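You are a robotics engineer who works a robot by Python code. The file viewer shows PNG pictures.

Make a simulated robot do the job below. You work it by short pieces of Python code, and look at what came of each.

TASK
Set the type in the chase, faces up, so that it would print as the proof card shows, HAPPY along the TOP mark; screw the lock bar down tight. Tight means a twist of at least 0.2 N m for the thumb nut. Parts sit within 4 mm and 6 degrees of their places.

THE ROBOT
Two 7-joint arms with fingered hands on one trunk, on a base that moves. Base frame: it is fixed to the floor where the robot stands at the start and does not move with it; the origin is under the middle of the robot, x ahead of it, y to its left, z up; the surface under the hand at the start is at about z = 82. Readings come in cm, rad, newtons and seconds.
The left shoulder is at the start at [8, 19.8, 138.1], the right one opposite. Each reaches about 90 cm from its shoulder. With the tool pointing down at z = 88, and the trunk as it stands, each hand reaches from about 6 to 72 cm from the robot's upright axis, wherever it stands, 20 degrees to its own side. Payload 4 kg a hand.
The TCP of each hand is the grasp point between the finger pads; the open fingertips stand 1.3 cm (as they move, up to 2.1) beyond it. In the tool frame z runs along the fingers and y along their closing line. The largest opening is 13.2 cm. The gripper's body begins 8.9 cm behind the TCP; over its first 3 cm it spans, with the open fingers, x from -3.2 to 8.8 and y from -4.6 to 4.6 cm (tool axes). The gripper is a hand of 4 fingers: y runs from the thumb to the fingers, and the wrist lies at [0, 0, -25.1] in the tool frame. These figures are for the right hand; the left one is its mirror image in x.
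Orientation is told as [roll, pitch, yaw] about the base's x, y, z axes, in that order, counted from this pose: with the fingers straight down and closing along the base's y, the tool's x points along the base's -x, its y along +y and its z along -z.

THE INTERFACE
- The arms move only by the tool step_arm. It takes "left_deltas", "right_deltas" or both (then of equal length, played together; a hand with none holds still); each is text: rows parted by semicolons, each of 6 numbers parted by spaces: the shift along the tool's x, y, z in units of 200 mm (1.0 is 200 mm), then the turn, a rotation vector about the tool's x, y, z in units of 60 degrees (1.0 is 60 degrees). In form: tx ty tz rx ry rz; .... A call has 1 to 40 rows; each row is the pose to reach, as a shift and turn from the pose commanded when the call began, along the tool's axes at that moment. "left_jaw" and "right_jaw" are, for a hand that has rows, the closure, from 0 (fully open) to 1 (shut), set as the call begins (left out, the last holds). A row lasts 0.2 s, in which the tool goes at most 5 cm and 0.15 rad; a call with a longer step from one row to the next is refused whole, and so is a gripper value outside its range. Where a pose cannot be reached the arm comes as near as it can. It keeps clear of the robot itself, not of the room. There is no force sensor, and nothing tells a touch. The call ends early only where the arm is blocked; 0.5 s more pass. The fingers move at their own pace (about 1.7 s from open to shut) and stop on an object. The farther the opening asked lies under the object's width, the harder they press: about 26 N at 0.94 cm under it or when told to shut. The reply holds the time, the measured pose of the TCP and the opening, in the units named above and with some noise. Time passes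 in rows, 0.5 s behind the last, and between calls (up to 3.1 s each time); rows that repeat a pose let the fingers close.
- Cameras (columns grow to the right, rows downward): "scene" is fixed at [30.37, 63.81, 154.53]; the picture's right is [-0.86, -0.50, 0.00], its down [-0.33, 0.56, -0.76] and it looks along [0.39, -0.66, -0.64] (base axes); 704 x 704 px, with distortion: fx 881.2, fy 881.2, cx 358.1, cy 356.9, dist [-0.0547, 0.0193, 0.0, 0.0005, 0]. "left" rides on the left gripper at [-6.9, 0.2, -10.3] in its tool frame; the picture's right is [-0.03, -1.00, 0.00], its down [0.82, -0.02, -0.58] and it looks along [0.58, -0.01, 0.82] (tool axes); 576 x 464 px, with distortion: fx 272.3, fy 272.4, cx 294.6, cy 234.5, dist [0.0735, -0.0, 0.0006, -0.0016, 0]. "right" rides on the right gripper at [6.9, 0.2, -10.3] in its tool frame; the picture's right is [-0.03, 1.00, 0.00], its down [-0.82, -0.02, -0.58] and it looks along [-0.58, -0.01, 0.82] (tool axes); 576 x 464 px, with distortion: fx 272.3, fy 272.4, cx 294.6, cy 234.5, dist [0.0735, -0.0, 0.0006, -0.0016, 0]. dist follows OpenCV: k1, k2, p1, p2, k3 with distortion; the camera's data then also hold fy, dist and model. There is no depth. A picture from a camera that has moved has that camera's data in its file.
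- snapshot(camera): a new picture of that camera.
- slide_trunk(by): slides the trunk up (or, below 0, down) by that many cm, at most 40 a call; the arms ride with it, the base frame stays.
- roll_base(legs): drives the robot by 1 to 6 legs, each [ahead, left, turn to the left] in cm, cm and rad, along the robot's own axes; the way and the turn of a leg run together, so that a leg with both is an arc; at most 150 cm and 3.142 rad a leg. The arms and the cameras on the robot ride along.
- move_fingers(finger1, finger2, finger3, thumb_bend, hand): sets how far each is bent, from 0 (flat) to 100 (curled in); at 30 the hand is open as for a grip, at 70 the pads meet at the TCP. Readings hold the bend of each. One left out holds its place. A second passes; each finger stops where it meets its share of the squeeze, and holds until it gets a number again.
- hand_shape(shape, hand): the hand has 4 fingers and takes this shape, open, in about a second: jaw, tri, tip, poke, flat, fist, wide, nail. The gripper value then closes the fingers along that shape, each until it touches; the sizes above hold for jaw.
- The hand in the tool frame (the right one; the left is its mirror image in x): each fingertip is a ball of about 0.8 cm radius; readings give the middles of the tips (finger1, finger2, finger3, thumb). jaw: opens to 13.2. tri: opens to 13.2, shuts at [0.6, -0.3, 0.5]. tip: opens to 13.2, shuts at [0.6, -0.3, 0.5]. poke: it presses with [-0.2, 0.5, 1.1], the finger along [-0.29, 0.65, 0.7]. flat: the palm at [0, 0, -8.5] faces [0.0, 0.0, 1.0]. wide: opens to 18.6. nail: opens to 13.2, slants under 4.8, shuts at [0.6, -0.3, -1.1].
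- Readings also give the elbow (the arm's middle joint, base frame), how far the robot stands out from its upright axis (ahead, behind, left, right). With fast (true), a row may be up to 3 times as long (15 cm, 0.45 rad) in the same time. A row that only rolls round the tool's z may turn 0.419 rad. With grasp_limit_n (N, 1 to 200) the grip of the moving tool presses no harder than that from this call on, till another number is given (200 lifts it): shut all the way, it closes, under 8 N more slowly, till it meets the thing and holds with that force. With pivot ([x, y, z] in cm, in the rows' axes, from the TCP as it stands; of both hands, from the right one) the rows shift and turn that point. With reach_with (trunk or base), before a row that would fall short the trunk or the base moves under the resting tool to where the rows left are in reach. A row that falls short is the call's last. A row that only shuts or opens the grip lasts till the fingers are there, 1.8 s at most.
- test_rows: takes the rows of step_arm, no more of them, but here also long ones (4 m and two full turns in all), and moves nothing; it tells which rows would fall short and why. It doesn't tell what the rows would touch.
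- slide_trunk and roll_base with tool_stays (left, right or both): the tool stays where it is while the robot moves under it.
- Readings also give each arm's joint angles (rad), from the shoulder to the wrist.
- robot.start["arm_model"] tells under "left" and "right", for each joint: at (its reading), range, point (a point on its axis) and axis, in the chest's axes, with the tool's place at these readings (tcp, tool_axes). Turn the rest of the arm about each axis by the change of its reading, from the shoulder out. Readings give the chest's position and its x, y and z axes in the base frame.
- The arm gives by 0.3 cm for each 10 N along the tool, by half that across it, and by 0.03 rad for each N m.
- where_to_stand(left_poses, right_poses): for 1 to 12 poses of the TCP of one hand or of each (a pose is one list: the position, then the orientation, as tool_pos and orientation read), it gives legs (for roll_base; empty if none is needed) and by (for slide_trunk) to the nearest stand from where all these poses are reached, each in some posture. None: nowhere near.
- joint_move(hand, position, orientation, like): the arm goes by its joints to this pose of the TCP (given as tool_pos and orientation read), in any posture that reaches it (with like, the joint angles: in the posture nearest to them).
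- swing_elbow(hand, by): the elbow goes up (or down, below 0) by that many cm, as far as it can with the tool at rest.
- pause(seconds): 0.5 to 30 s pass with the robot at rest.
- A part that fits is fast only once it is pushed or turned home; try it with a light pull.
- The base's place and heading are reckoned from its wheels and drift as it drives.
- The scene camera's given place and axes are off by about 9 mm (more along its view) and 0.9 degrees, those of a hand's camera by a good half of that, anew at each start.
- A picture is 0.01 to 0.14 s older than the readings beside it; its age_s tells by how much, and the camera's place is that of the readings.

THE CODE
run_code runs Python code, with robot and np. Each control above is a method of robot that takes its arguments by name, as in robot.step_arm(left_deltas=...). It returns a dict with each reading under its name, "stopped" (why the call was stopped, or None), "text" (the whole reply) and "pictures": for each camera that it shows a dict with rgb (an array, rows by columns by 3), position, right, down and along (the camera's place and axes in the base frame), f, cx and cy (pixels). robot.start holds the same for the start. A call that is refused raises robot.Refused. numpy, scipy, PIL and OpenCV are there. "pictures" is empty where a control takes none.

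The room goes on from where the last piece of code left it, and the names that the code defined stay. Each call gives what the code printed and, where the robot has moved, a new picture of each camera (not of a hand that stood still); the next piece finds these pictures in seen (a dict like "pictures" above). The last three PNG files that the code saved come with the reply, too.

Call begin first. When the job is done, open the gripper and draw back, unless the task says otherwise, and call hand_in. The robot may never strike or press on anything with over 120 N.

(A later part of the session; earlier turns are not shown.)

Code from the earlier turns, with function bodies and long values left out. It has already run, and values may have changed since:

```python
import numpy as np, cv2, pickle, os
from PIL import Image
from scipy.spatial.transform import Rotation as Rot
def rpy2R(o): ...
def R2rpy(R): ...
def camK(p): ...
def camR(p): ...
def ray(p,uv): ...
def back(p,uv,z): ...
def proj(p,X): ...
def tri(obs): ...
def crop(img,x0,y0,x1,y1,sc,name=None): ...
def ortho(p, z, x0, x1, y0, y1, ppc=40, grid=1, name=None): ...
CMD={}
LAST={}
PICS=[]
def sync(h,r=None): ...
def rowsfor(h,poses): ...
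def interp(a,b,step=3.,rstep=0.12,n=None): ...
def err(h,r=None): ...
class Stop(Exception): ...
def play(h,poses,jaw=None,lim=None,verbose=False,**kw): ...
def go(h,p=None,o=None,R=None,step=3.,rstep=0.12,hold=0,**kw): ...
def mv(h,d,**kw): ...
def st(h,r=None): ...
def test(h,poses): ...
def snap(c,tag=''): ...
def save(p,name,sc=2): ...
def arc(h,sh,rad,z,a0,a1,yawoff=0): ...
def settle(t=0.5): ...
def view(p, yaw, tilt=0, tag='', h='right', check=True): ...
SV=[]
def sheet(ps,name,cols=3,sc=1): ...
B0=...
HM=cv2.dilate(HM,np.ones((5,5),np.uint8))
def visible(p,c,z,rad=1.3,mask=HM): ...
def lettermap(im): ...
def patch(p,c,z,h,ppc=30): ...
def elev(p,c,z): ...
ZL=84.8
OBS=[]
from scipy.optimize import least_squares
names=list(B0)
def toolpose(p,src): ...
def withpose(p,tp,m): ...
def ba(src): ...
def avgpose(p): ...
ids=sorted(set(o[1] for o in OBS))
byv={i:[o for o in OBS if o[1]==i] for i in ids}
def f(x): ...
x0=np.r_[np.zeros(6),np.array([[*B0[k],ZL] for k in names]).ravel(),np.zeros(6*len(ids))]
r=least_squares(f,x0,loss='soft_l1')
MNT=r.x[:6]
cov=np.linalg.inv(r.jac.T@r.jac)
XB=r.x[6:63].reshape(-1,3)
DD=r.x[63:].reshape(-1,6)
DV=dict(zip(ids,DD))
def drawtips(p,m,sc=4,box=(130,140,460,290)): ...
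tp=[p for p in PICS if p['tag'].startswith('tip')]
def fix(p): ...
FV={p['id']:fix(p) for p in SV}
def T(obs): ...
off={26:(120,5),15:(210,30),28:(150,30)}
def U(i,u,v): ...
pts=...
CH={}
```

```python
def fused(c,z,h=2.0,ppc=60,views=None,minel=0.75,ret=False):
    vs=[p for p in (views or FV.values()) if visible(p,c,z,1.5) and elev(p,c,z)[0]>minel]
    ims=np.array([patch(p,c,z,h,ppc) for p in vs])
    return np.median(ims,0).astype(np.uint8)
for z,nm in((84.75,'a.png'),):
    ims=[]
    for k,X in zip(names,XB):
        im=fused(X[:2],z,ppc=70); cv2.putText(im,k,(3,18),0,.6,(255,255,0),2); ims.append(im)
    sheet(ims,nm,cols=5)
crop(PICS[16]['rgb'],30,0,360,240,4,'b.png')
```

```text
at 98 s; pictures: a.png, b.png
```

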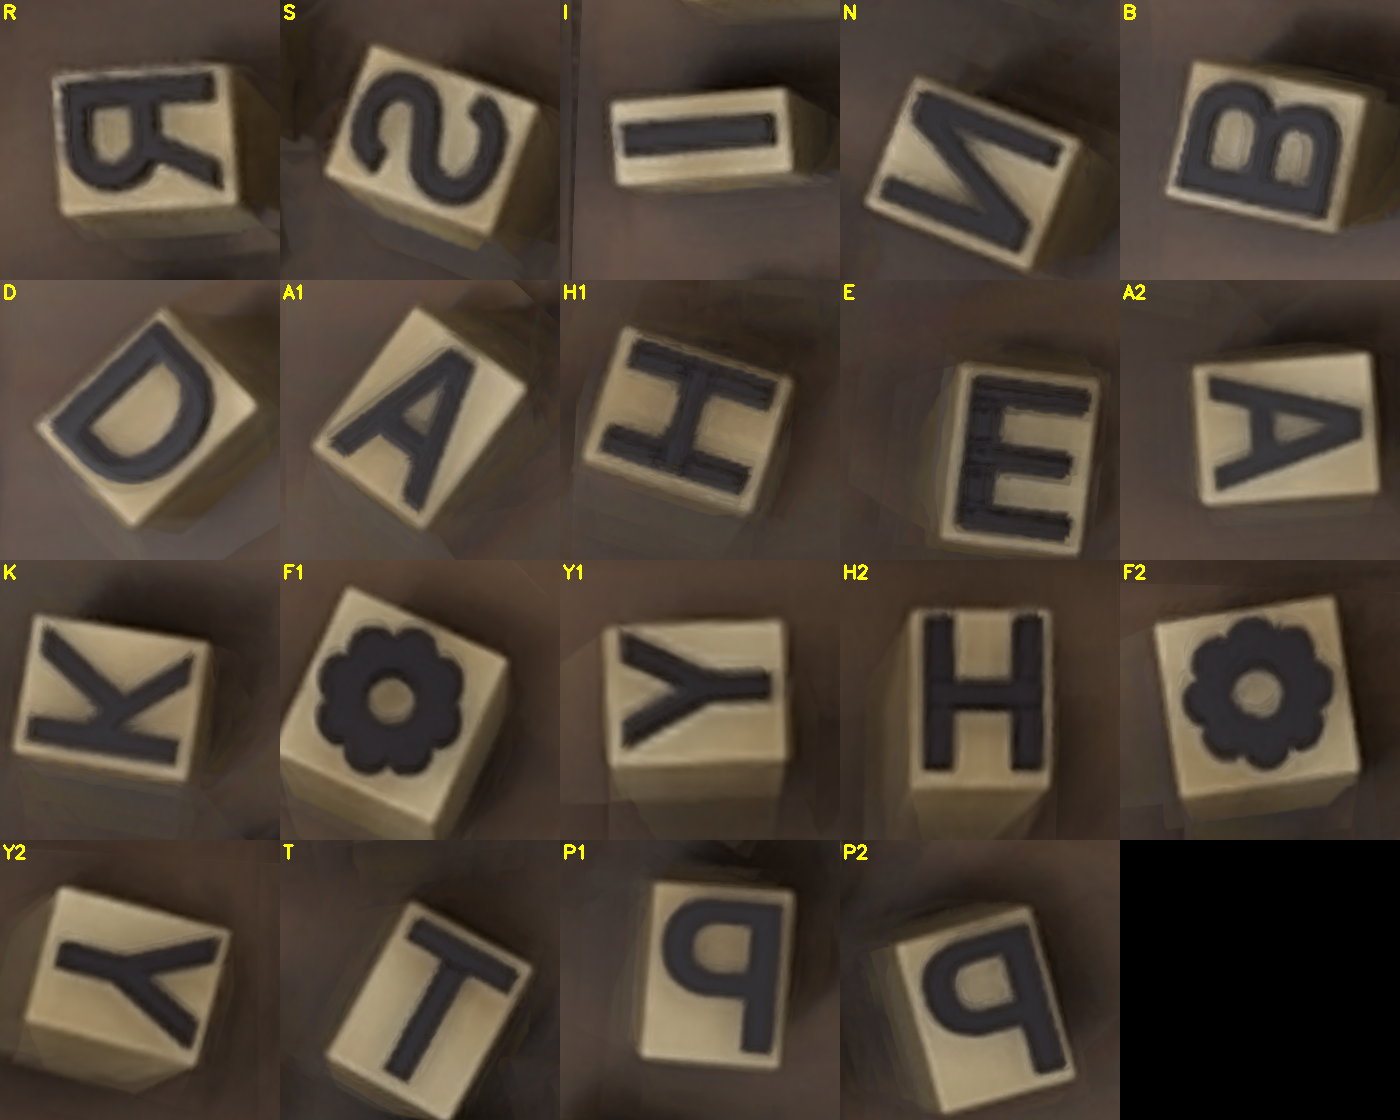

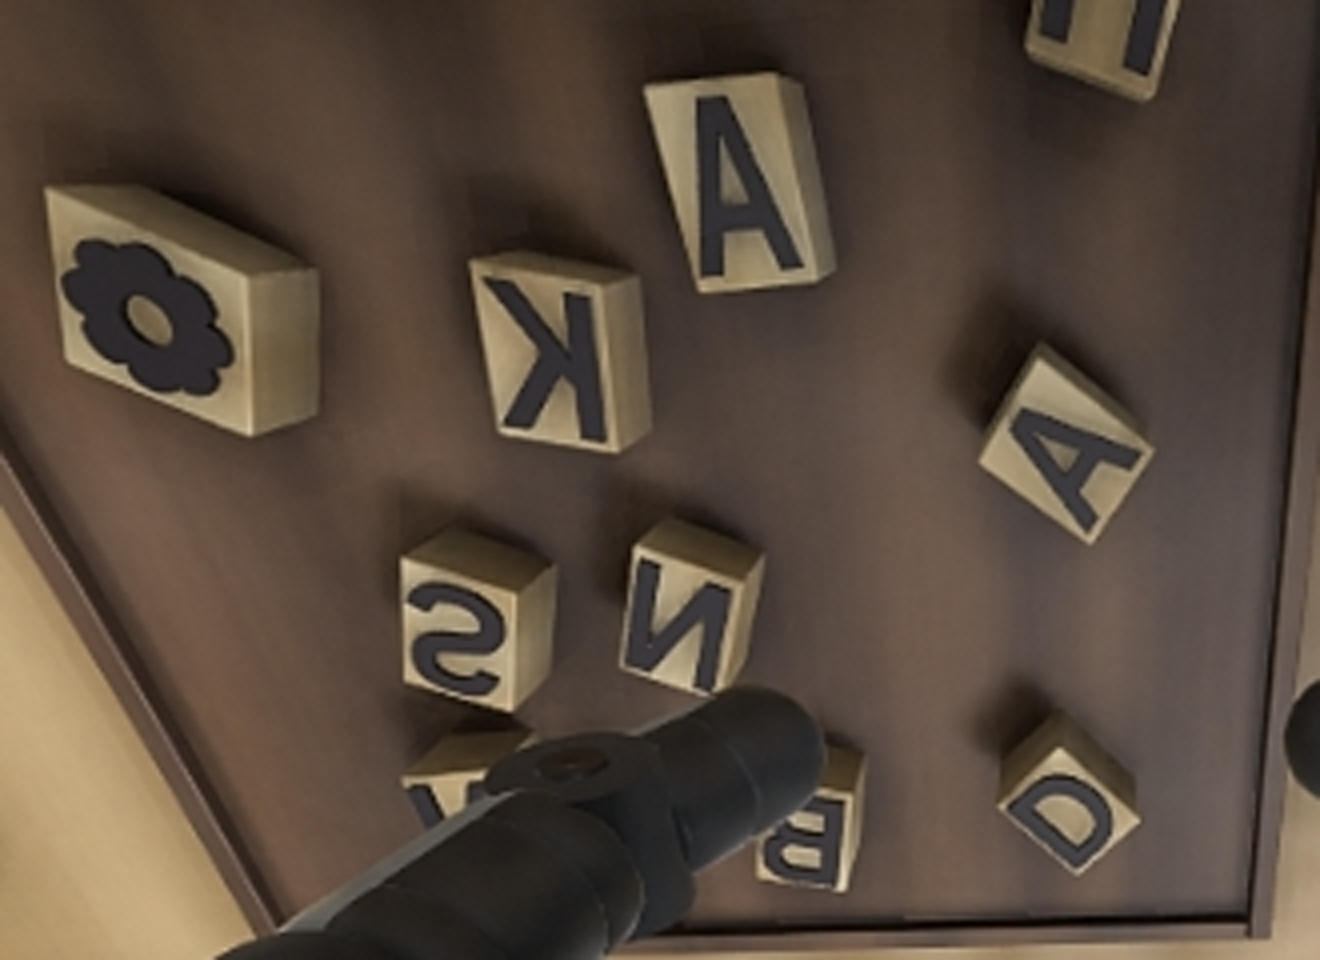

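```python
from scipy.ndimage import map_coordinates
def rot2(t): return np.array([[np.cos(t),-np.sin(t)],[np.sin(t),np.cos(t)]])
def corners(cx,cy,th,h,w): return np.array([cx,cy])+np.array([[h/2,w/2],[-h/2,w/2],[-h/2,-w/2],[h/2,-w/2]])@rot2(th).T
def samp(p,uv):
    if 'f32' not in p: p['f32']=cv2.GaussianBlur(p['rgb'].astype(np.float32),(0,0),0.5)
    return np.stack([map_coordinates(p['f32'][...,c],[uv[...,1],uv[...,0]],order=1,mode='nearest') for c in range(3)],-1)
def edgefind(p,P,Tn,Nout,rng,sign=0,mask=None):
    # P: points, Tn: tangent, Nout: outward 3D direction; sign=+1 inside brighter, -1 inside darker
    uv=proj(p,P); t=proj(p,P+0.01*Tn)-uv; t/=np.linalg.norm(t,axis=1,keepdims=True); n=np.c_[-t[:,1],t[:,0]]
    o=proj(p,P+0.01*Nout)-uv; n*=np.sign((n*o).sum(1))[:,None]
    s_=np.arange(-rng,rng+.01,.25); Q=uv[:,None]+s_[None,:,None]*n[:,None]
    a=samp(p,Q+.5*n[:,None]); b=samp(p,Q-.5*n[:,None])
    g=np.linalg.norm(a-b,axis=-1) if sign==0 else sign*(b-a)[...,:2].mean(-1)*1.7
    j=g.argmax(1); ok=(j>0)&(j<len(s_)-1); j=np.clip(j,1,len(s_)-2); I=np.arange(len(j))
    den=g[I,j-1]-2*g[I,j]+g[I,j+1]; d=np.where(den<-1e-6,.5*(g[I,j-1]-g[I,j+1])/np.minimum(den,-1e-6),0)
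    e=uv+(s_[j]+.25*d)[:,None]*n
    H,W=p['rgb'].shape[:2]
    ok&=(uv[:,0]>2)&(uv[:,0]<W-3)&(uv[:,1]>2)&(uv[:,1]<H-3)&(g[I,j]>18)
    if mask is not None: ok&=mask[np.clip(uv[:,1].astype(int),0,H-1),np.clip(uv[:,0].astype(int),0,W-1)]==0
    return e,n,ok
def fitedges(model,x0,views,rngs=(3,2,1.5),prior=None,mask=HM,ns=7):
    x=np.array(x0,float); ts=np.linspace(.15,.85,ns)[:,None]
    def pts(x,sel=None):
        sg=model(x); return [a+(b-a)*ts for a,b,*_ in sg]
    for rng in rngs:
        sg=model(x); D=[]
        for p in views:
            idx=[];E=[];Nn=[]
            for si,(a,b,no,sign,cond) in enumerate(sg):
                if not cond(p['position']-(a+b)/2): continue
                P=a+(b-a)*ts
                if ((P-p['position'])@camR(p)[:,2]).min()<1: continue
                e,n,ok=edgefind(p,P,(b-a)/np.linalg.norm(b-a),no,rng,sign,p.get('mask',mask) if p['cam']!='scene' else None)
                idx+=list(si*ns+np.where(ok)[0]);E+=list(e[ok]);Nn+=list(n[ok])
            if idx: D.append((p,np.array(idx),np.array(E),np.array(Nn)))
        def f(x):
            P=np.concatenate(pts(x)); out=[((proj(p,P[i])-E)*Nn).sum(1) for p,i,E,Nn in D]
            if prior is not None: out.append((x-np.array(x0))/np.array(prior)*0.3)
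            return np.concatenate(out)
        r=least_squares(f,x,loss='cauchy',f_scale=0.4); x=r.x
    return x,np.median(np.abs(r.fun)),len(r.fun)
def boxtop(cx,cy,th,h,w,z,sil=True,sign=1):
    C=np.c_[corners(cx,cy,th,h,w),np.full(4,z)]; out=[]
    for i in range(4):
        a,b=C[i],C[(i+1)%4]; no=(a+b)/2-np.array([cx,cy,z]); no/=np.linalg.norm(no)
        out.append((a,b,no,sign,(lambda v,no=no: v@no<0) if sil else (lambda v:True)))
    return out
def boxbot(cx,cy,th,h,w,z,sign=1):
    return [(a,b,no,sign,(lambda v,no=no: v@no>0.35*np.linalg.norm(v))) for a,b,no,_,_ in boxtop(cx,cy,th,h,w,z)]
TH0=dict(R=94,S=-110,I=94,N=-113,B=-102,D=134,A1=-37,H1=71,E=-5,A2=-86,K=-100,F1=-25,Y1=91,H2=-1,F2=9,Y2=-105,T=-30,P1=-4,P2=16)
CEN0=dict(R=(145,140),S=(152,140),I=(142,137),N=(135,173),B=(147,147),D=(148,138),A1=(140,139),H1=(129,141),E=(180,180),A2=(167,149),K=(113,137),F1=(112,140),Y1=(137,132),H2=(142,138),F2=(138,132),Y2=(128,137),T=(149,172),P1=(156,134),P2=(143,170))
WID={k:(1.2 if k=='I' else 2.5 if k[0]=='F' else 2.0) for k in names}
BL={}
for k,X in zip(names,XB):
    c=X[:2]+np.array([140-CEN0[k][1],140-CEN0[k][0]])/70
    vs=[p for p in FV.values() if visible(p,c,84.8,1.5) and elev(p,c,84.8)[0]>0.72]
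    x,res,n=fitedges(lambda x:boxtop(*x[:6],sil=False)+boxbot(*x[:5],x[6]),[*c,np.radians(TH0[k]),2.5,WID[k],84.75,82.4],vs,prior=[1,1,1,1,1,1,1])
    BL[k]=x; print(k,x[:2],round(np.degrees(x[2]),1),x[3:],round(res,2),n,len(vs))
```

```text
R [70.81   7.979] 93.9 [ 2.518  2.022 84.778 82.699] 0.16 91 3
S [69.638  3.871] -110.0 [ 2.527  1.987 84.803 82.767] 0.17 212 7
I [67.754  8.859] 94.9 [ 2.519  1.184 84.813 82.723] 0.18 179 6
N [65.408  3.674] -111.7 [ 2.518  2.017 84.817 82.806] 0.17 315 11
B [63.805  8.377] -102.2 [ 2.518  1.988 84.831 82.764] 0.17 195 7
D [57.974  7.974] 133.9 [ 2.513  1.999 84.817 82.773] 0.19 256 10
A1 [57.839  0.802] -36.3 [ 2.516  1.978 84.818 82.761] 0.16 425 14
H1 [56.952 -5.484] 72.6 [ 2.523  2.024 84.817 82.827] 0.24 313 11
E [ 56.629 -11.97 ] -6.9 [ 2.547  1.997 84.777 82.757] 0.2 238 8
A2 [62.873 -3.056] -85.6 [ 2.527  1.985 84.801 82.727] 0.18 448 15
K [66.482 -0.773] -99.4 [ 2.524  2.002 84.816 82.83 ] 0.17 414 14
F1 [72.428 -1.3  ] -24.5 [ 2.585  2.525 84.816 82.776] 0.17 188 6
Y1 [73.191 -8.535] 92.4 [ 2.53   1.985 84.81  82.79 ] 0.19 171 5
H2 [ 73.206 -13.226] -0.1 [ 2.535  2.009 84.787 82.791] 0.17 143 5
F2 [68.729 -7.5  ] 8.9 [ 2.531  2.59  84.806 82.798] 0.17 187 6
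Y2 [ 68.315 -13.422] -104.8 [ 2.53   1.989 84.805 82.78 ] 0.16 208 7
T [64.496 -7.549] -28.8 [ 2.539  1.979 84.815 82.772] 0.14 311 11
P1 [60.886 -7.335] -4.5 [ 2.52   1.995 84.824 82.814] 0.21 409 15
P2 [ 62.754 -11.082] 16.0 [ 2.522  2.002 84.81  82.799] 0.16 316 11
at 98 s; pictures: none, as the robot has not moved
```

```python
q=withpose(tp[1],(np.zeros(3),np.eye(3)),MNT)
def bx(uv,x):
    d=ray(q,uv)[0]; return q['position']+d*(x-q['position'][0])/d[0]
def Z(u,v): return (130+u/4-.5,140+v/4-.5)
print(tp[1]['tips'])
for x in (2.6,2.7,2.8): print(x,bx(Z(333,204),x),bx(Z(1022,165),x),bx(Z(1290,335),x),'edge',bx(Z(935,175),x),bx(Z(1103,178),x), 'far pair',bx(Z(365,472),x-3.6),bx(Z(970,455),x-3.6))
ims=[ortho(FV[i],84.0,42,62,-23,-15,ppc=45) for i in (30,31,29,36,24)]
sheet(ims,'a.png',cols=5)
ims=[ortho(FV[i],83.0,72,96,2,22,ppc=30) for i in (17,21,20,22)]
sheet(ims,'b.png',cols=2)
```

```text
[[ 1.89  2.06  0.51]
 [-1.82  2.09  0.59]
 [-1.77 -2.1   0.46]
 [ 1.86 -2.13  0.48]]
2.6 [ 2.6   -3.105 -1.219] [ 2.6    3.716 -0.767] [ 2.6    4.829 -3.966] edge [ 2.6    2.824 -0.929] [ 2.6    4.388 -1.132] far pair [-1.    -3.523 -0.97 ] [-1.     3.647 -0.922]
2.7 [ 2.7   -3.034 -1.429] [ 2.7    3.641 -0.986] [ 2.7    4.731 -4.117] edge [ 2.7    2.768 -1.145] [ 2.7    4.299 -1.343] far pair [-0.9   -3.477 -1.092] [-0.9    3.606 -1.044]
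2.8 [ 2.8   -2.962 -1.638] [ 2.8    3.566 -1.205] [ 2.8    4.633 -4.268] edge [ 2.8    2.713 -1.36 ] [ 2.8    4.21  -1.555] far pair [-0.8   -3.432 -1.213] [-0.8    3.565 -1.166]
at 98 s; pictures: a.png, b.png
```

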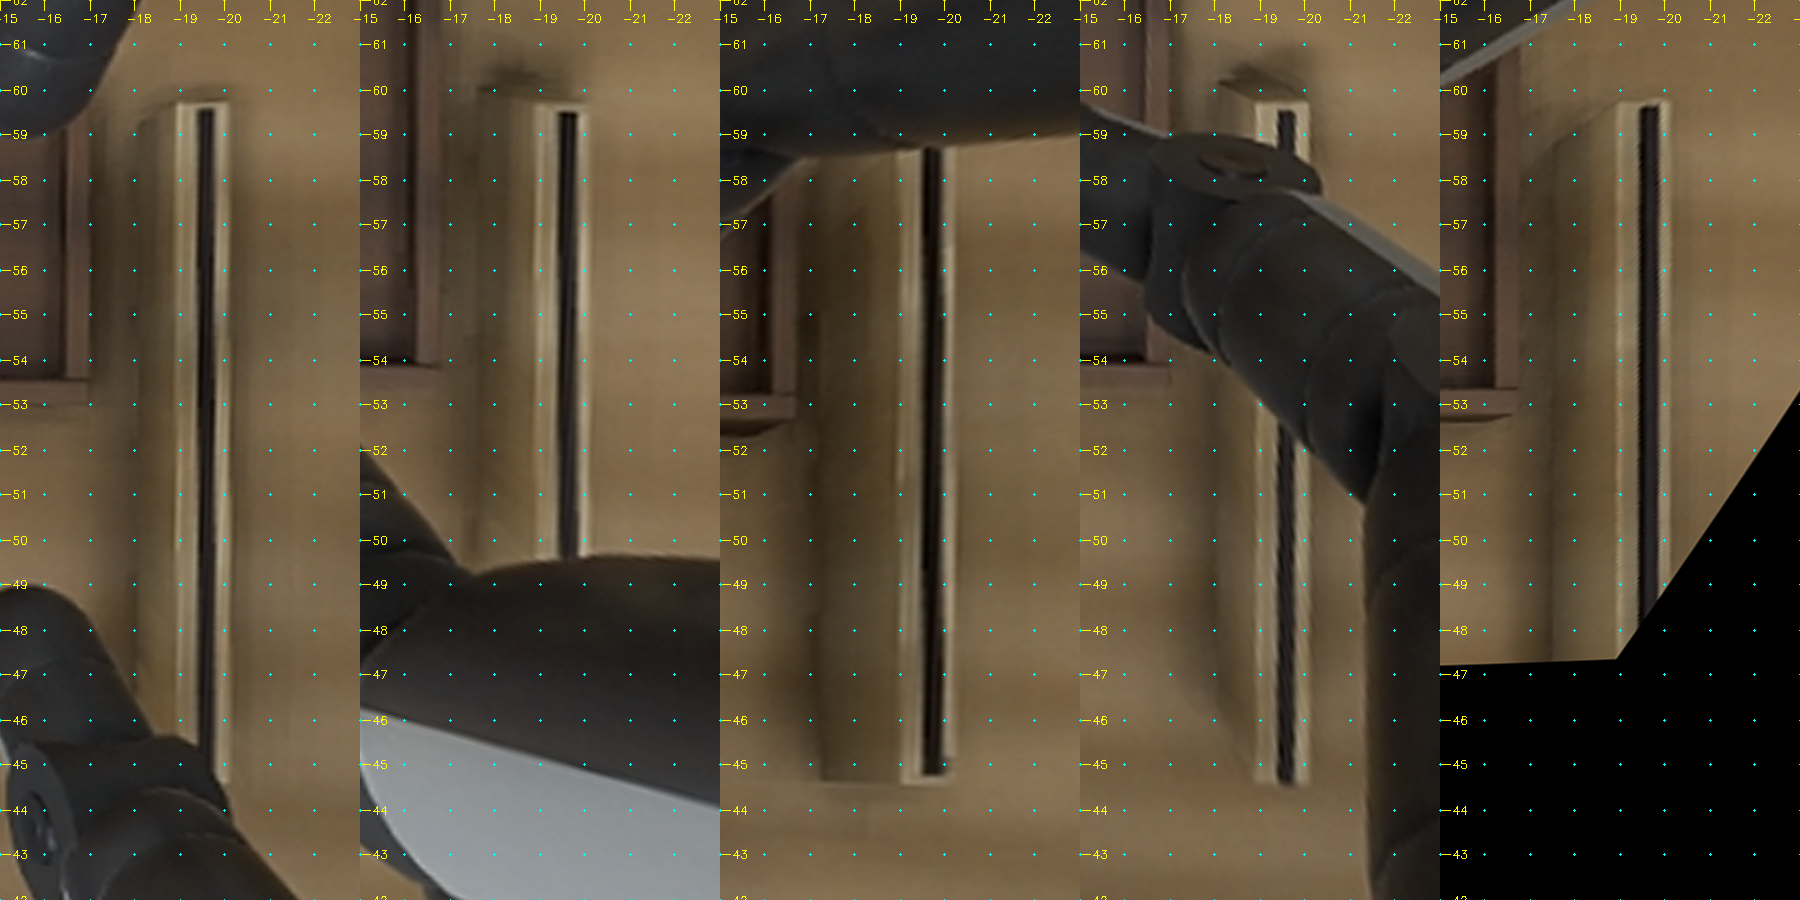

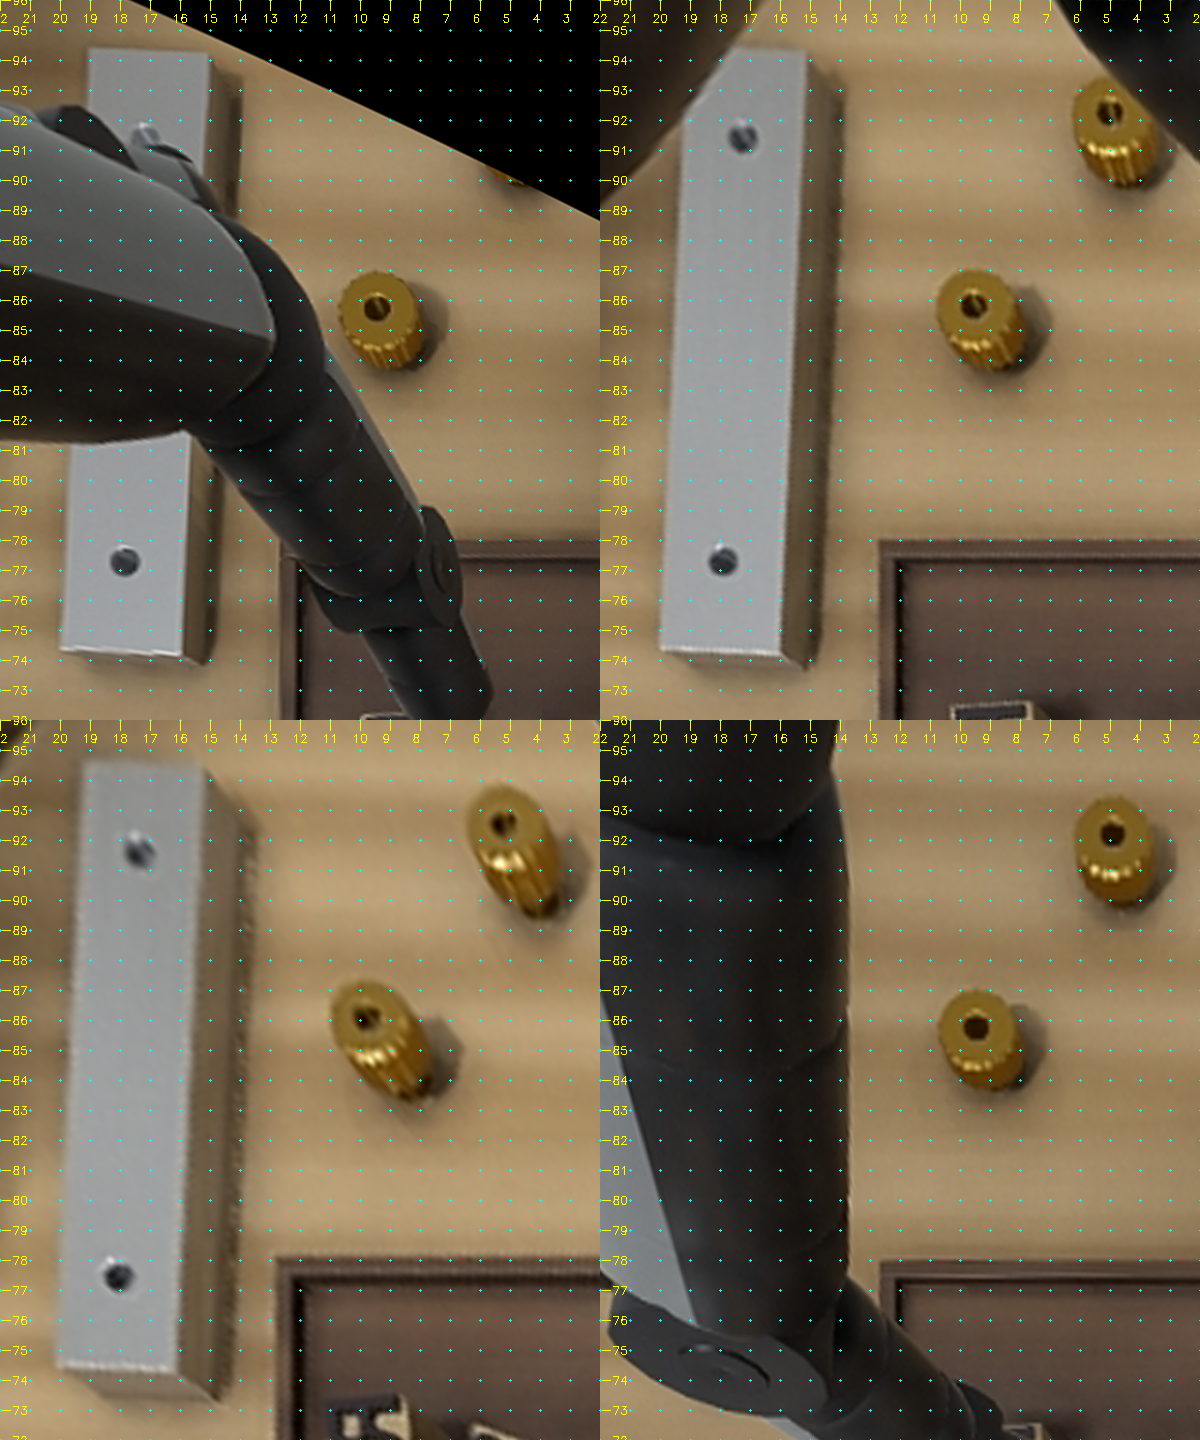

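```python
WID={k:(1.2 if k=='I' else 2.6 if k[0]=='F' else 2.0) for k in names}
POS={k:np.array(BL[k][:3]) for k in names}; POS['F1'][2]+=np.pi/2
def boxdist(P,c,h,w,z0,z1):
    q=(P[:,:2]-c[:2])@rot2(c[2]); d=np.c_[np.abs(q[:,0])-h/2,np.abs(q[:,1])-w/2,np.maximum(P[:,2]-z1,z0-P[:,2])]
    return np.linalg.norm(np.maximum(d,0),axis=1)+np.minimum(d.max(1),0)
def fingerpts(c,ang,half,zc):
    u=np.array([np.cos(ang),np.sin(ang)]); P=[];Rr=[]
    for s_ in(1,-1):
        for t in np.linspace(0,1,8): P.append([*(c[:2]+s_*u*(half+.8+1.5*t)),zc+1.55*t]); Rr.append(.8+.08*t)
    return np.array(P),np.array(Rr)
def clear(k,axis,present,gap=0.3,zc=84.3):
    c=POS[k]; P,Rr=fingerpts(c,c[2]+(0 if axis=='h' else np.pi/2),(1.25 if axis=='h' else WID[k]/2)+gap,zc)
    out=[(round(float((boxdist(P,POS[j],2.5,WID[j],82.8,84.85)-Rr).min()),2),j) for j in present if j!=k]
    return sorted(out)[:3]
for k in names:
    if k in 'ESKN': continue
    print(k,'h',clear(k,'h',names),'  w',clear(k,'w',names))
ims=[ortho(FV[i],83.3,51,80,-19,14,ppc=24,grid=1) for i in (24,19)]
sheet(ims,'a.png',cols=2)
```

```text
R h [(-0.54, 'S'), (1.61, 'I'), (3.07, 'F1')]   w [(-0.93, 'I'), (1.68, 'S'), (1.79, 'B')]
I h [(0.32, 'S'), (0.81, 'N'), (1.15, 'R')]   w [(-0.93, 'R'), (-0.39, 'B'), (2.61, 'N')]
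B h [(0.89, 'N'), (2.02, 'I'), (3.31, 'D')]   w [(-0.2, 'I'), (0.9, 'D'), (1.81, 'R')]
D h [(2.09, 'B'), (3.24, 'N'), (3.44, 'A1')]   w [(1.91, 'B'), (2.99, 'A1'), (5.69, 'I')]
A1 h [(0.49, 'A2'), (3.27, 'H1'), (3.6, 'K')]   w [(1.36, 'H1'), (2.52, 'D'), (3.37, 'N')]
H1 h [(0.59, 'A1'), (1.09, 'E'), (2.54, 'P1')]   w [(-0.65, 'P1'), (2.0, 'A2'), (2.12, 'T')]
A2 h [(-0.17, 'T'), (0.14, 'P1'), (1.85, 'N')]   w [(0.1, 'K'), (1.02, 'H1'), (2.08, 'A1')]
F1 h [(1.02, 'F2'), (2.13, 'Y1'), (2.78, 'S')]   w [(0.69, 'K'), (1.58, 'S'), (2.77, 'N')]
Y1 h [(-0.25, 'H2'), (1.1, 'F1'), (2.47, 'F2')]   w [(-0.52, 'F2'), (2.91, 'H2'), (2.91, 'Y2')]
H2 h [(-0.19, 'Y2'), (2.87, 'Y1'), (3.68, 'F2')]   w [(-0.26, 'Y1'), (2.49, 'F2'), (3.05, 'Y2')]
F2 h [(-0.7, 'T'), (-0.32, 'Y1'), (1.44, 'P2')]   w [(0.54, 'Y2'), (1.1, 'K'), (2.06, 'H2')]
Y2 h [(0.51, 'F2'), (2.22, 'Y1'), (2.43, 'H2')]   w [(-0.06, 'H2'), (0.54, 'P2'), (2.75, 'T')]
T h [(-0.68, 'P1'), (-0.32, 'F2'), (0.83, 'A2')]   w [(-0.72, 'P2'), (0.92, 'P1'), (1.09, 'F2')]
P1 h [(-1.13, 'T'), (-0.46, 'H1'), (1.38, 'P2')]   w [(-0.11, 'P2'), (0.07, 'A2'), (1.9, 'E')]
P2 h [(0.5, 'T'), (0.67, 'E'), (1.02, 'F2')]   w [(-0.72, 'P1'), (0.27, 'T'), (2.52, 'A2')]
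at 98 s; pictures: a.png
```

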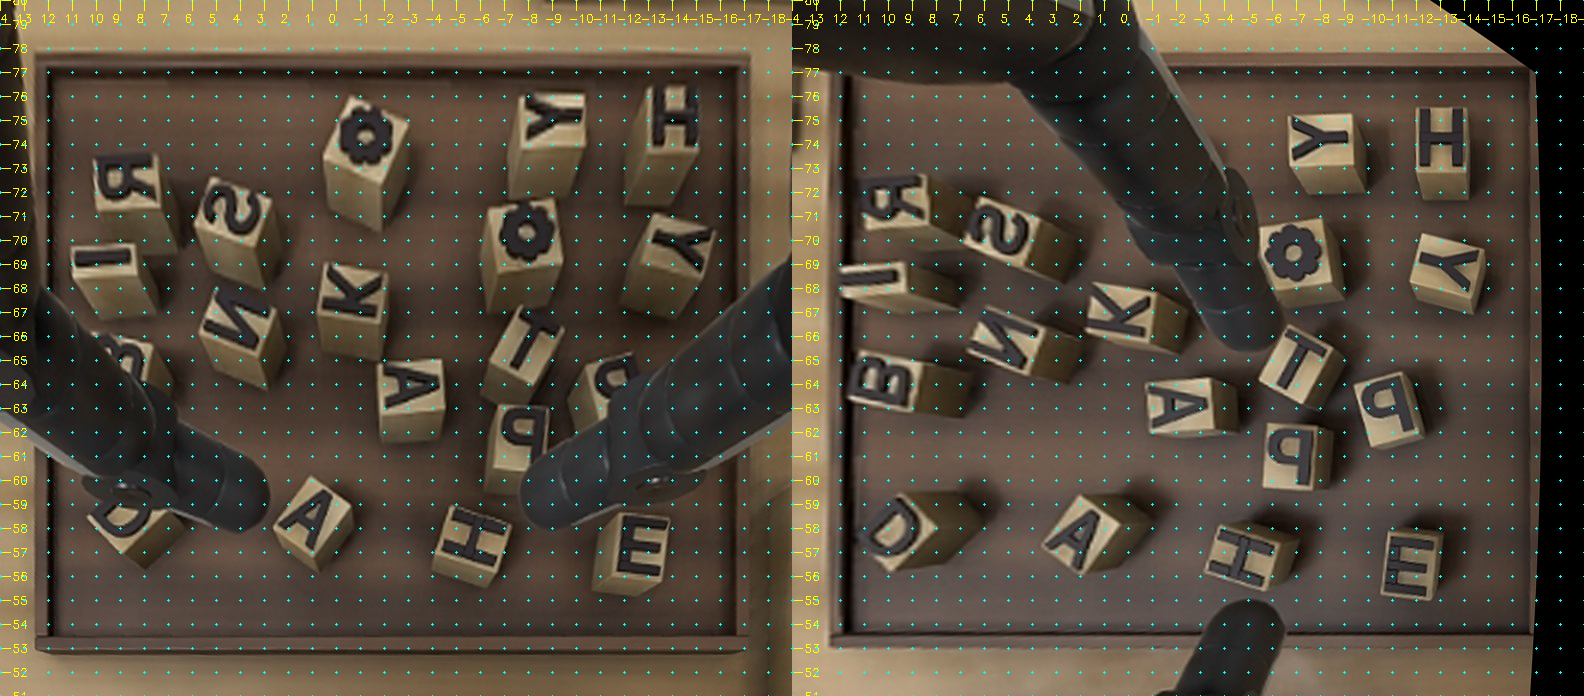

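```python
E_=np.array([np.r_[FV[i]['tool'][0]-PICS[i]['cmd'][0],Rot.from_matrix(FV[i]['tool'][1]@PICS[i]['cmd'][1].T).as_rotvec()] for i in FV]); print(E_.mean(0),E_.std(0))
m_=E_.mean(0); CMD['right']=(CMD['right'][0]+m_[:3],Rot.from_rotvec(m_[3:]).as_matrix()@CMD['right'][1])
PRESENT=set(names); ZT=84.81
def shiftsegs(segs,x,c):
    Rm=Rot.from_rotvec(x[3:6]).as_matrix()
    return [(c+Rm@(a-c)+x[:3],c+Rm@(b-c)+x[:3],no,sg,cond) for a,b,no,sg,cond in segs]
def relocate(q,segs,prior=(.06,.06,.06,.0012,.0012,.0012),rngs=(3,2,1.5)):
    c=q['tool'][0]
    x,res,n=fitedges(lambda x:shiftsegs(segs,x,c),np.zeros(6),[q],prior=np.array(prior),rngs=rngs)
    Ri=Rot.from_rotvec(-x[3:]).as_matrix(); tp_=(c-Ri@x[:3],Ri@q['tool'][1])
    q2=withpose(q,tp_,MNT); q2['tool']=tp_; q2['res']=(round(res,2),n); return q2
def traysegs(q,excl=()):
    out=[]
    for k in PRESENT:
        if k not in excl and visible(q,POS[k],ZT,1.0,q.get('mask',HM)) and elev(q,POS[k],ZT)[0]>0.55: out+=boxtop(*POS[k],2.52,WID[k],ZT,sil=False)
    return out
go('right',[55,0,96],[0,0,np.pi/2],rstep=.14)
go('right',[62,0,91],[0,0,np.pi/2])
def probe(tag):
    q=fix(snap('right')); q2=relocate(q,traysegs(q)); c=CMD['right']
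    print(tag,'vis-cmd',np.round(q2['tool'][0]-c[0],3),np.round(Rot.from_matrix(q2['tool'][1]@c[1].T).as_rotvec(),4),'meas-vis',np.round(q['meas'][0]-q2['tool'][0],2),'cam-vis',np.round(toolpose(PICS[q['id']],'cam')[0]-q2['tool'][0],2),q2['res'])
probe('arr'); settle(); probe('0.5'); settle(1); probe('1.5')
for d in ([0,.1,0],[0,.1,0],[0,.1,0],[0,-.1,0],[0,-.1,0],[.1,0,0],[.1,0,0],[-.1,0,0],[0,0,-1],[0,0,-1],[0,0,1]):
    mv('right',d); probe(str(d))
```

```text
[ 0.026 -0.147 -0.058 -0.002  0.002  0.001] [0.106 0.099 0.102 0.002 0.002 0.002]
arr vis-cmd [-0.03  -0.037 -0.042] [-0.001  0.005 -0.002] meas-vis [-0.08 -0.09 -0.02] cam-vis [-0.04 -0.05  0.12] (np.float64(0.17), 276)
0.5 vis-cmd [-0.109 -0.013  0.018] [-0.    -0.    -0.002] meas-vis [ 0.16 -0.11 -0.01] cam-vis [ 0.11 -0.04  0.04] (np.float64(0.17), 278)
1.5 vis-cmd [-0.027 -0.023 -0.024] [ 0.    -0.001 -0.002] meas-vis [ 0.05 -0.12  0.03] cam-vis [ 0.   -0.05  0.1 ] (np.float64(0.19), 274)
[0, 0.1, 0] vis-cmd [-0.011 -0.026  0.024] [ 0.    -0.001 -0.002] meas-vis [-0.02  0.19  0.05] cam-vis [0.11 0.18 0.01] (np.float64(0.15), 203)
[0, 0.1, 0] vis-cmd [ 0.    -0.022  0.021] [-0.001 -0.002 -0.002] meas-vis [-0.04  0.08  0.05] cam-vis [0.1  0.08 0.  ] (np.float64(0.18), 208)
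[0, 0.1, 0] vis-cmd [-0.018 -0.072  0.056] [ 0.    -0.002 -0.002] meas-vis [ 0.08  0.07 -0.1 ] cam-vis [-0.05  0.08 -0.04] (np.float64(0.19), 202)
[0, -0.1, 0] vis-cmd [-0.063  0.06   0.071] [-0.    -0.002 -0.002] meas-vis [ 0.   -0.16  0.07] cam-vis [ 0.12 -0.12  0.1 ] (np.float64(0.2), 227)
[0, -0.1, 0] vis-cmd [-0.045  0.064  0.075] [ 0.    -0.002 -0.002] meas-vis [ 0.06 -0.02  0.02] cam-vis [ 0.08 -0.08  0.  ] (np.float64(0.2), 229)
[0.1, 0, 0] vis-cmd [0.051 0.041 0.007] [ 0.     0.    -0.002] meas-vis [-0.   -0.13  0.11] cam-vis [ 0.03 -0.16  0.06] (np.float64(0.19), 272)
[0.1, 0, 0] vis-cmd [-0.029 -0.026  0.033] [ 0.001 -0.001 -0.002] meas-vis [-0.03 -0.08  0.09] cam-vis [ 0.01 -0.1   0.05] (np.float64(0.18), 273)
[-0.1, 0, 0] vis-cmd [ 0.016 -0.031  0.058] [ 0.    -0.002 -0.002] meas-vis [-0.19  0.02  0.02] cam-vis [-0.08 -0.01  0.02] (np.float64(0.19), 232)
[0, 0, -1] vis-cmd [-0.093  0.03  -0.026] [-0.    -0.001 -0.002] meas-vis [-0.07 -0.02  0.03] cam-vis [-0.04  0.04 -0.1 ] (np.float64(0.19), 202)
[0, 0, -1] vis-cmd [-0.135 -0.038  0.065] [-0.001 -0.    -0.002] meas-vis [-0.05 -0.09 -0.04] cam-vis [ 0.    0.   -0.12] (np.float64(0.19), 196)
[0, 0, 1] vis-cmd [-0.088 -0.116  0.029] [ 0.    -0.003 -0.003] meas-vis [-0.05 -0.02 -0.08] cam-vis [-0.01  0.11  0.03] (np.float64(0.17), 231)
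at 108 s; pictures: scene, right
```

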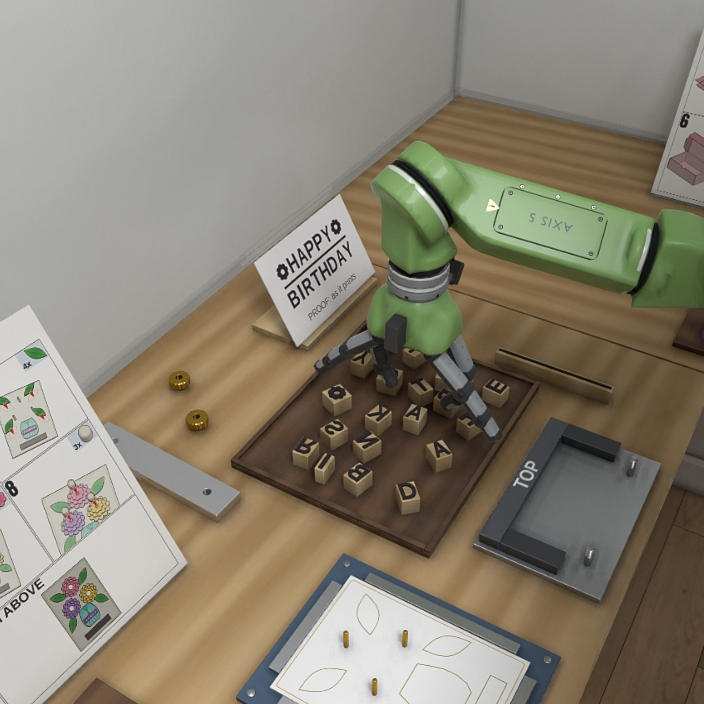

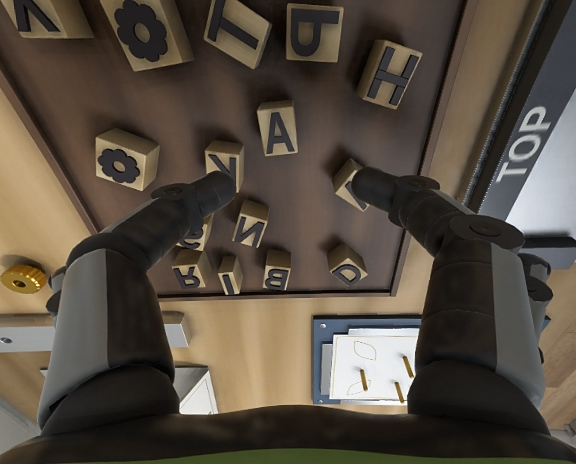

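```python
def chasesegs(x):
    xi,yc,th,hw,tw,L,zw,zb,xn,pw=x
    Rm=rot2(th)
    def P(a,b,z): return np.r_[np.array([xi,yc])+Rm@np.array([a,b]),z]
    def N(a,b): return np.r_[Rm@np.array([a,b],float),0]
    out=[]
    sil=lambda no:(lambda v:v@no<-0.02*np.linalg.norm(v))
    fac=lambda no:(lambda v:v@no>0.2*np.linalg.norm(v))
    def wall(a,b,no,bot=True):
        out.append((P(*a,zw),P(*b,zw),no,0,sil(no)))
        if bot: out.append((P(*a,zb),P(*b,zb),no,0,fac(no)))
    for y0,y1 in((-hw,-hw/3),(-hw/3,hw/3),(hw/3,hw)):
        wall((0,y0),(0,y1),N(-1,0)); wall((tw,y0*1.25),(tw,y1*1.25),N(1,0),False)
        out.append((P(xn,y0*1.3,zb),P(xn,y1*1.3,zb),N(-1,0),0,sil(N(-1,0))))
    for s_ in(1,-1):
        wall((0,s_*hw),(-L,s_*hw),N(0,-s_)); wall((-L,s_*hw),(-L,s_*(hw+tw)),N(-1,0)); wall((tw,s_*(hw+tw)),(-L,s_*(hw+tw)),N(0,s_),False)
        out.append((P(xn,s_*pw,zb),P(-L-.5,s_*pw,zb),N(0,s_),0,sil(N(0,s_))))
    return out
CV=[FV[i] for i in (14,15,16,25,26,27,28,29,30,37,38,20,24)]
xc,res,n=fitedges(chasesegs,[47.09,-1.36,0,7.8,2.2,6.2,83.8,82.6,-10.9,10.45],CV); print(xc,res,n)
for it in range(2):
    CV=[relocate(q,chasesegs(xc)) for q in CV]
    xc,res,n=fitedges(chasesegs,xc,CV,rngs=(2,1.5)); print(xc,res,n)
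def drawsegs(p,segs,box=None,sc=3,cond=True,im=None,col=(255,0,0)):
    box=box or (0,0,p['rgb'].shape[1],p['rgb'].shape[0])
    if im is None: im=crop(p['rgb'],*box,sc).copy()
    for a,b,no,sg,c in segs:
        if cond and not c(p['position']-(a+b)/2): continue
        P=a+(b-a)*np.linspace(0,1,max(3,int(np.linalg.norm(b-a)*4)))[:,None]
        for u in (proj(p,P)+.5-box[:2])*sc:
            if np.abs(u).max()<1e4: cv2.circle(im,(int(u[0]),int(u[1])),1,col,-1)
    return im
sheet([drawsegs(CV[i],chasesegs(xc),(100,0,480,330),2.2) for i in (1,4,5,6)],'a.png',cols=2)
```

```text
[ 47.123  -1.353   0.001   7.777   2.184   6.256  83.991  82.722 -10.893  10.433] 0.4191308220499917 636
[ 47.132  -1.352   0.001   7.782   2.17    6.262  84.007  82.712 -10.907  10.436] 0.18335828082714037 641
[ 47.135  -1.352   0.001   7.785   2.164   6.265  84.012  82.71  -10.912  10.436] 0.17303647735730734 641
at 108 s; pictures: a.png
```

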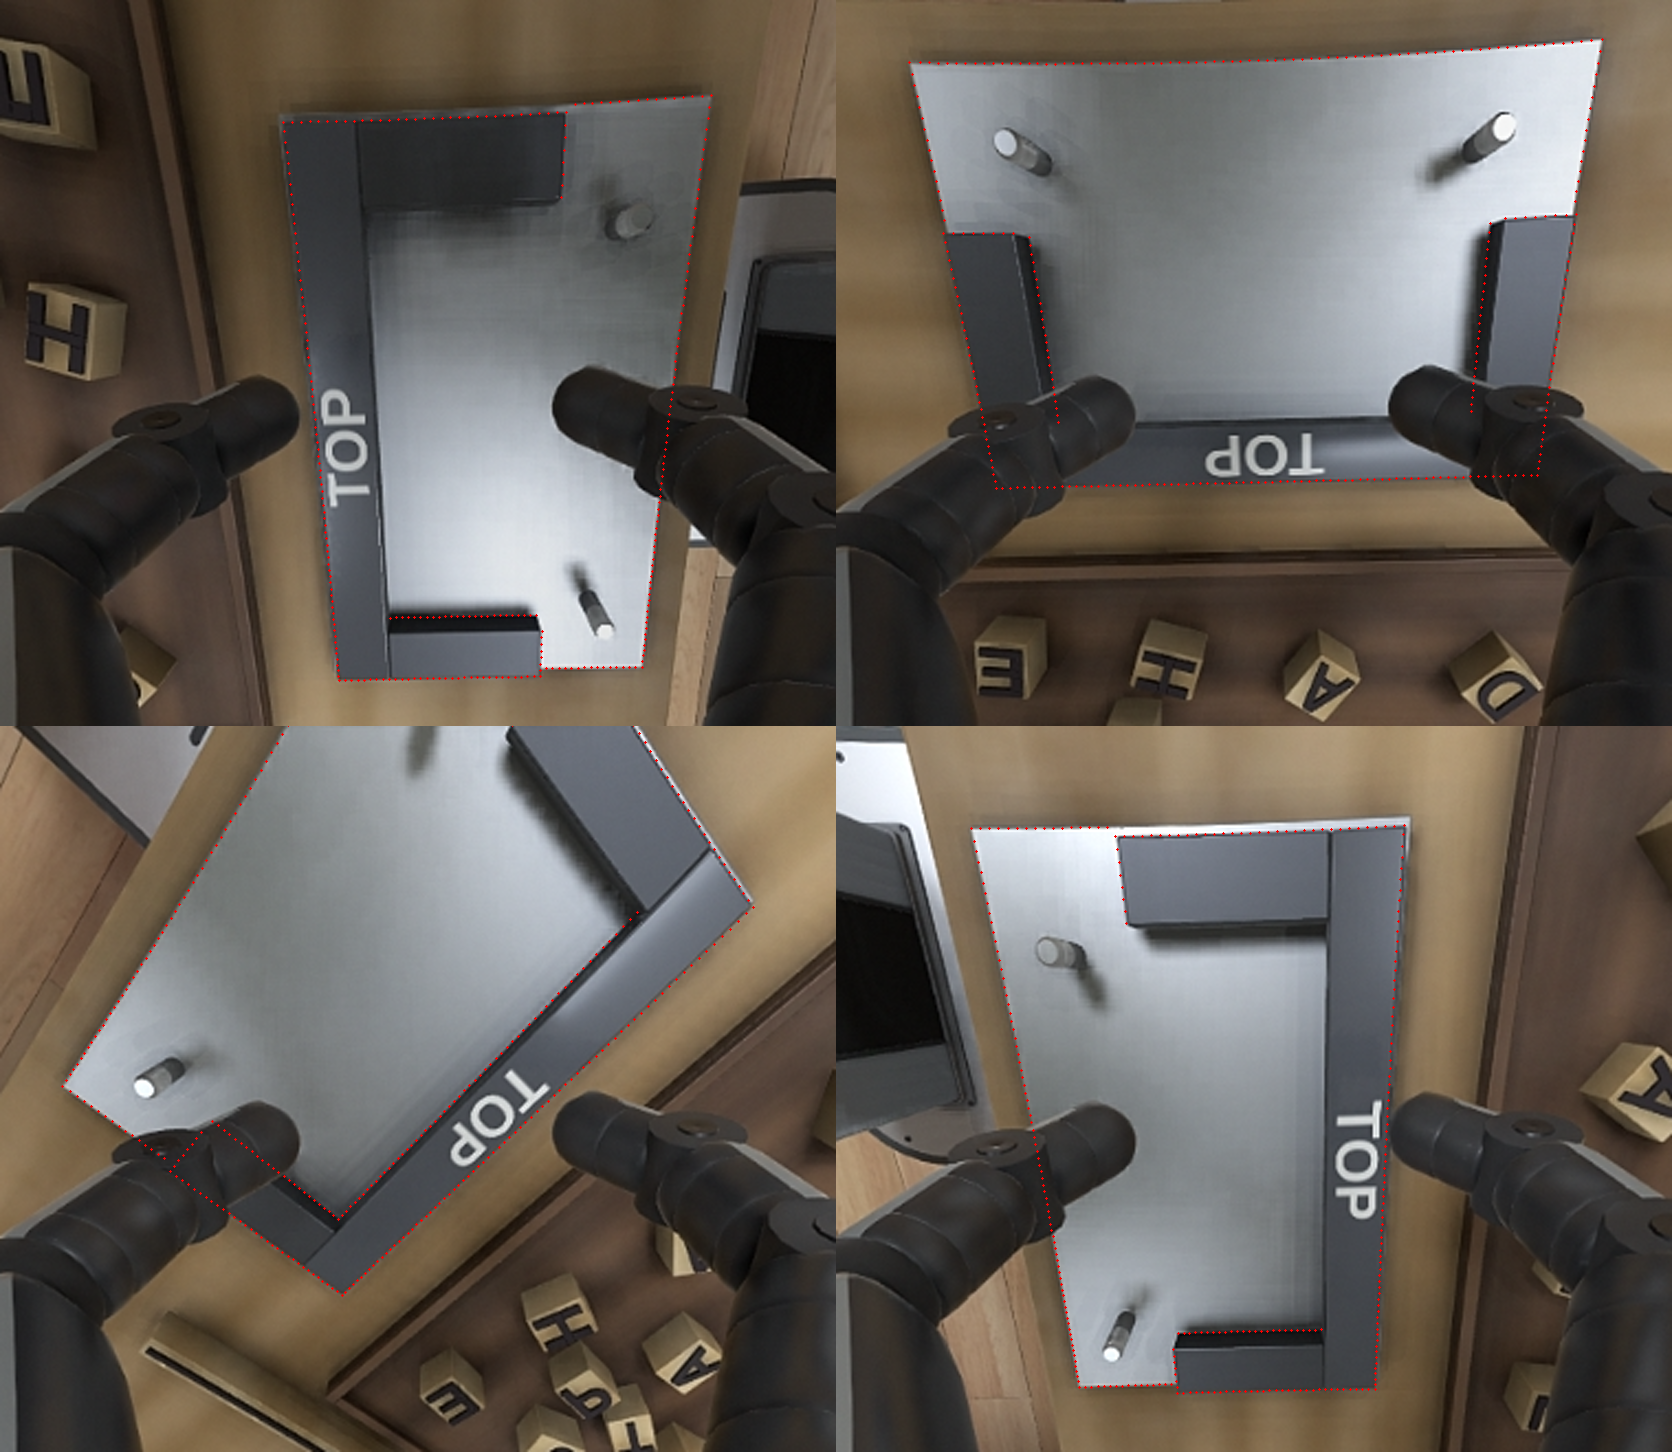

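```python
H='right'; PIN=np.array([1.8,0,0.5])
ZBED=82.68; ZTRAY=82.8
def pinch(w):
    b=70-w*40/13.2
    r=robot.move_fingers(finger1=b,thumb_bend=b,finger2=0,finger3=0,hand=H); LAST['r']=r; return r
def handmask(p):
    q=withpose(p,(np.zeros(3),np.eye(3)),MNT); m=np.zeros((464,576),np.uint8)
    for t in p['tips']:
        s_=np.sign(t[1]); a=abs(t[1])
        if a>8: ch=[(t,.9),(np.array([t[0],s_*7.5,-4.5]),1.3),(np.array([t[0],s_*3.8,-8.5]),1.4)]
        else: ch=[(t,.88),(np.array([t[0],s_*(a+1.45-.25*(a-2.1)),-1.1]),1.15),(np.array([t[0],s_*(4.8+.5*(a-2.1)),-4.1]),1.4),(np.array([t[0],s_*3.8,-8.0]),1.5)]
        for (A,ra),(B,rb) in zip(ch[:-1],ch[1:]):
            for u in np.linspace(0,1,14):
                X=A+(B-A)*u; dep=(X-q['position'])@q['along']
                if dep<2: continue
                uv=proj(q,X)[0]; cv2.circle(m,(int(uv[0]),int(uv[1])),int((ra+(rb-ra)*u)*272/dep*1.05)+1,1,-1)
    m[395:]=1; m[250:,:195]=1; m[250:,395:]=1
    return m
def shot(tag=''):
    p=snap(H,tag); q=fix(p); q['mask']=handmask(p); return q
def pinpose(P,yaw,tilt=0):
    R=rpy2R([0,0,np.radians(yaw)])@Rot.from_euler('y',np.radians(tilt)).as_matrix()
    return np.array(P,float)-R@PIN,R
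def curyaw():
    # unwrapped yaw from joint readings
    y=np.degrees(R2rpy(CMD[H][1])[2]); q=LAST['r'][H+'_joint angles']; est=np.degrees(-q[0]+0.5-q[6])
    return y+360*np.round((est-y)/360)
def travel(P,yaw,tilt=0,step=3.,**kw):
    # pinch point straight, yaw unwrapped
    p0=CMD[H][0]+CMD[H][1]@PIN; y0=curyaw()
    t0=np.degrees(Rot.from_matrix(rpy2R([0,0,np.radians(y0)]).T@CMD[H][1]).as_rotvec()[1])
    n=int(max(1,np.ceil(np.linalg.norm(np.array(P)-p0)/step),np.ceil(np.hypot(yaw-y0,tilt-t0)/7.5)))
    return play(H,[pinpose(p0+(np.array(P)-p0)*k/n,y0+(yaw-y0)*k/n,t0+(tilt-t0)*k/n) for k in range(1,n+1)],**kw)
def pinnow(q): return q['tool'][0]+q['tool'][1]@PIN
def yawof(R): return np.degrees(R2rpy(R)[2])
def wrap(a,m=360): return (a+m/2)%m-m/2
def blk(k,x=None,z=ZT): 
    x=POS[k] if x is None else x
    return boxtop(*x[:3],2.52,WID[k],z,sil=False)
print(curyaw())
pinch(2.5+0.9); r=settle(); print(r['right_width'],r['right_fingertips'],r['right_bend'])
k='F1'; yaw=np.degrees(POS[k][2])+90; print(yaw)
travel([*POS[k][:2],90],yaw); travel([*POS[k][:2],87.3],yaw); settle()
q=shot(); q=relocate(q,traysegs(q)); print(pinnow(q),POS[k],q['res'],yawof(q['tool'][1])); st(H)
im=drawsegs(q,sum([blk(j) for j in PRESENT],[]),sc=2); mk=cv2.resize(q['mask'],None,fx=2,fy=2); im[mk>0,2]=np.minimum(255,im[mk>0,2].astype(int)+70); Image.fromarray(im).save('a.png')
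```

```text
89.99999999999997
3.42 [[1.81, 2.68, 0.53], [-1.79, 10.38, -1.23], [-1.75, -10.31, -1.32], [1.83, -2.3, 0.46]] [59.0, 0.0, 0.0, 60.0]
155.53628125130996
[72.33  -1.365 87.294] [72.428 -1.3    1.144] (np.float64(0.19), 186) 155.42056794443766
right t 113.0 pos [70.75, -0.64, 87.83] ori [-0.006, -0.004, 2.712] w 3.45 err [-0.04 -0.08  0.03] [ 0.007  0.001 -0.003] q [-0.253, 0.394, 0.483, 0.684, 2.539, 1.895, -1.496]
at 113 s; pictures: scene, right, a.png
```

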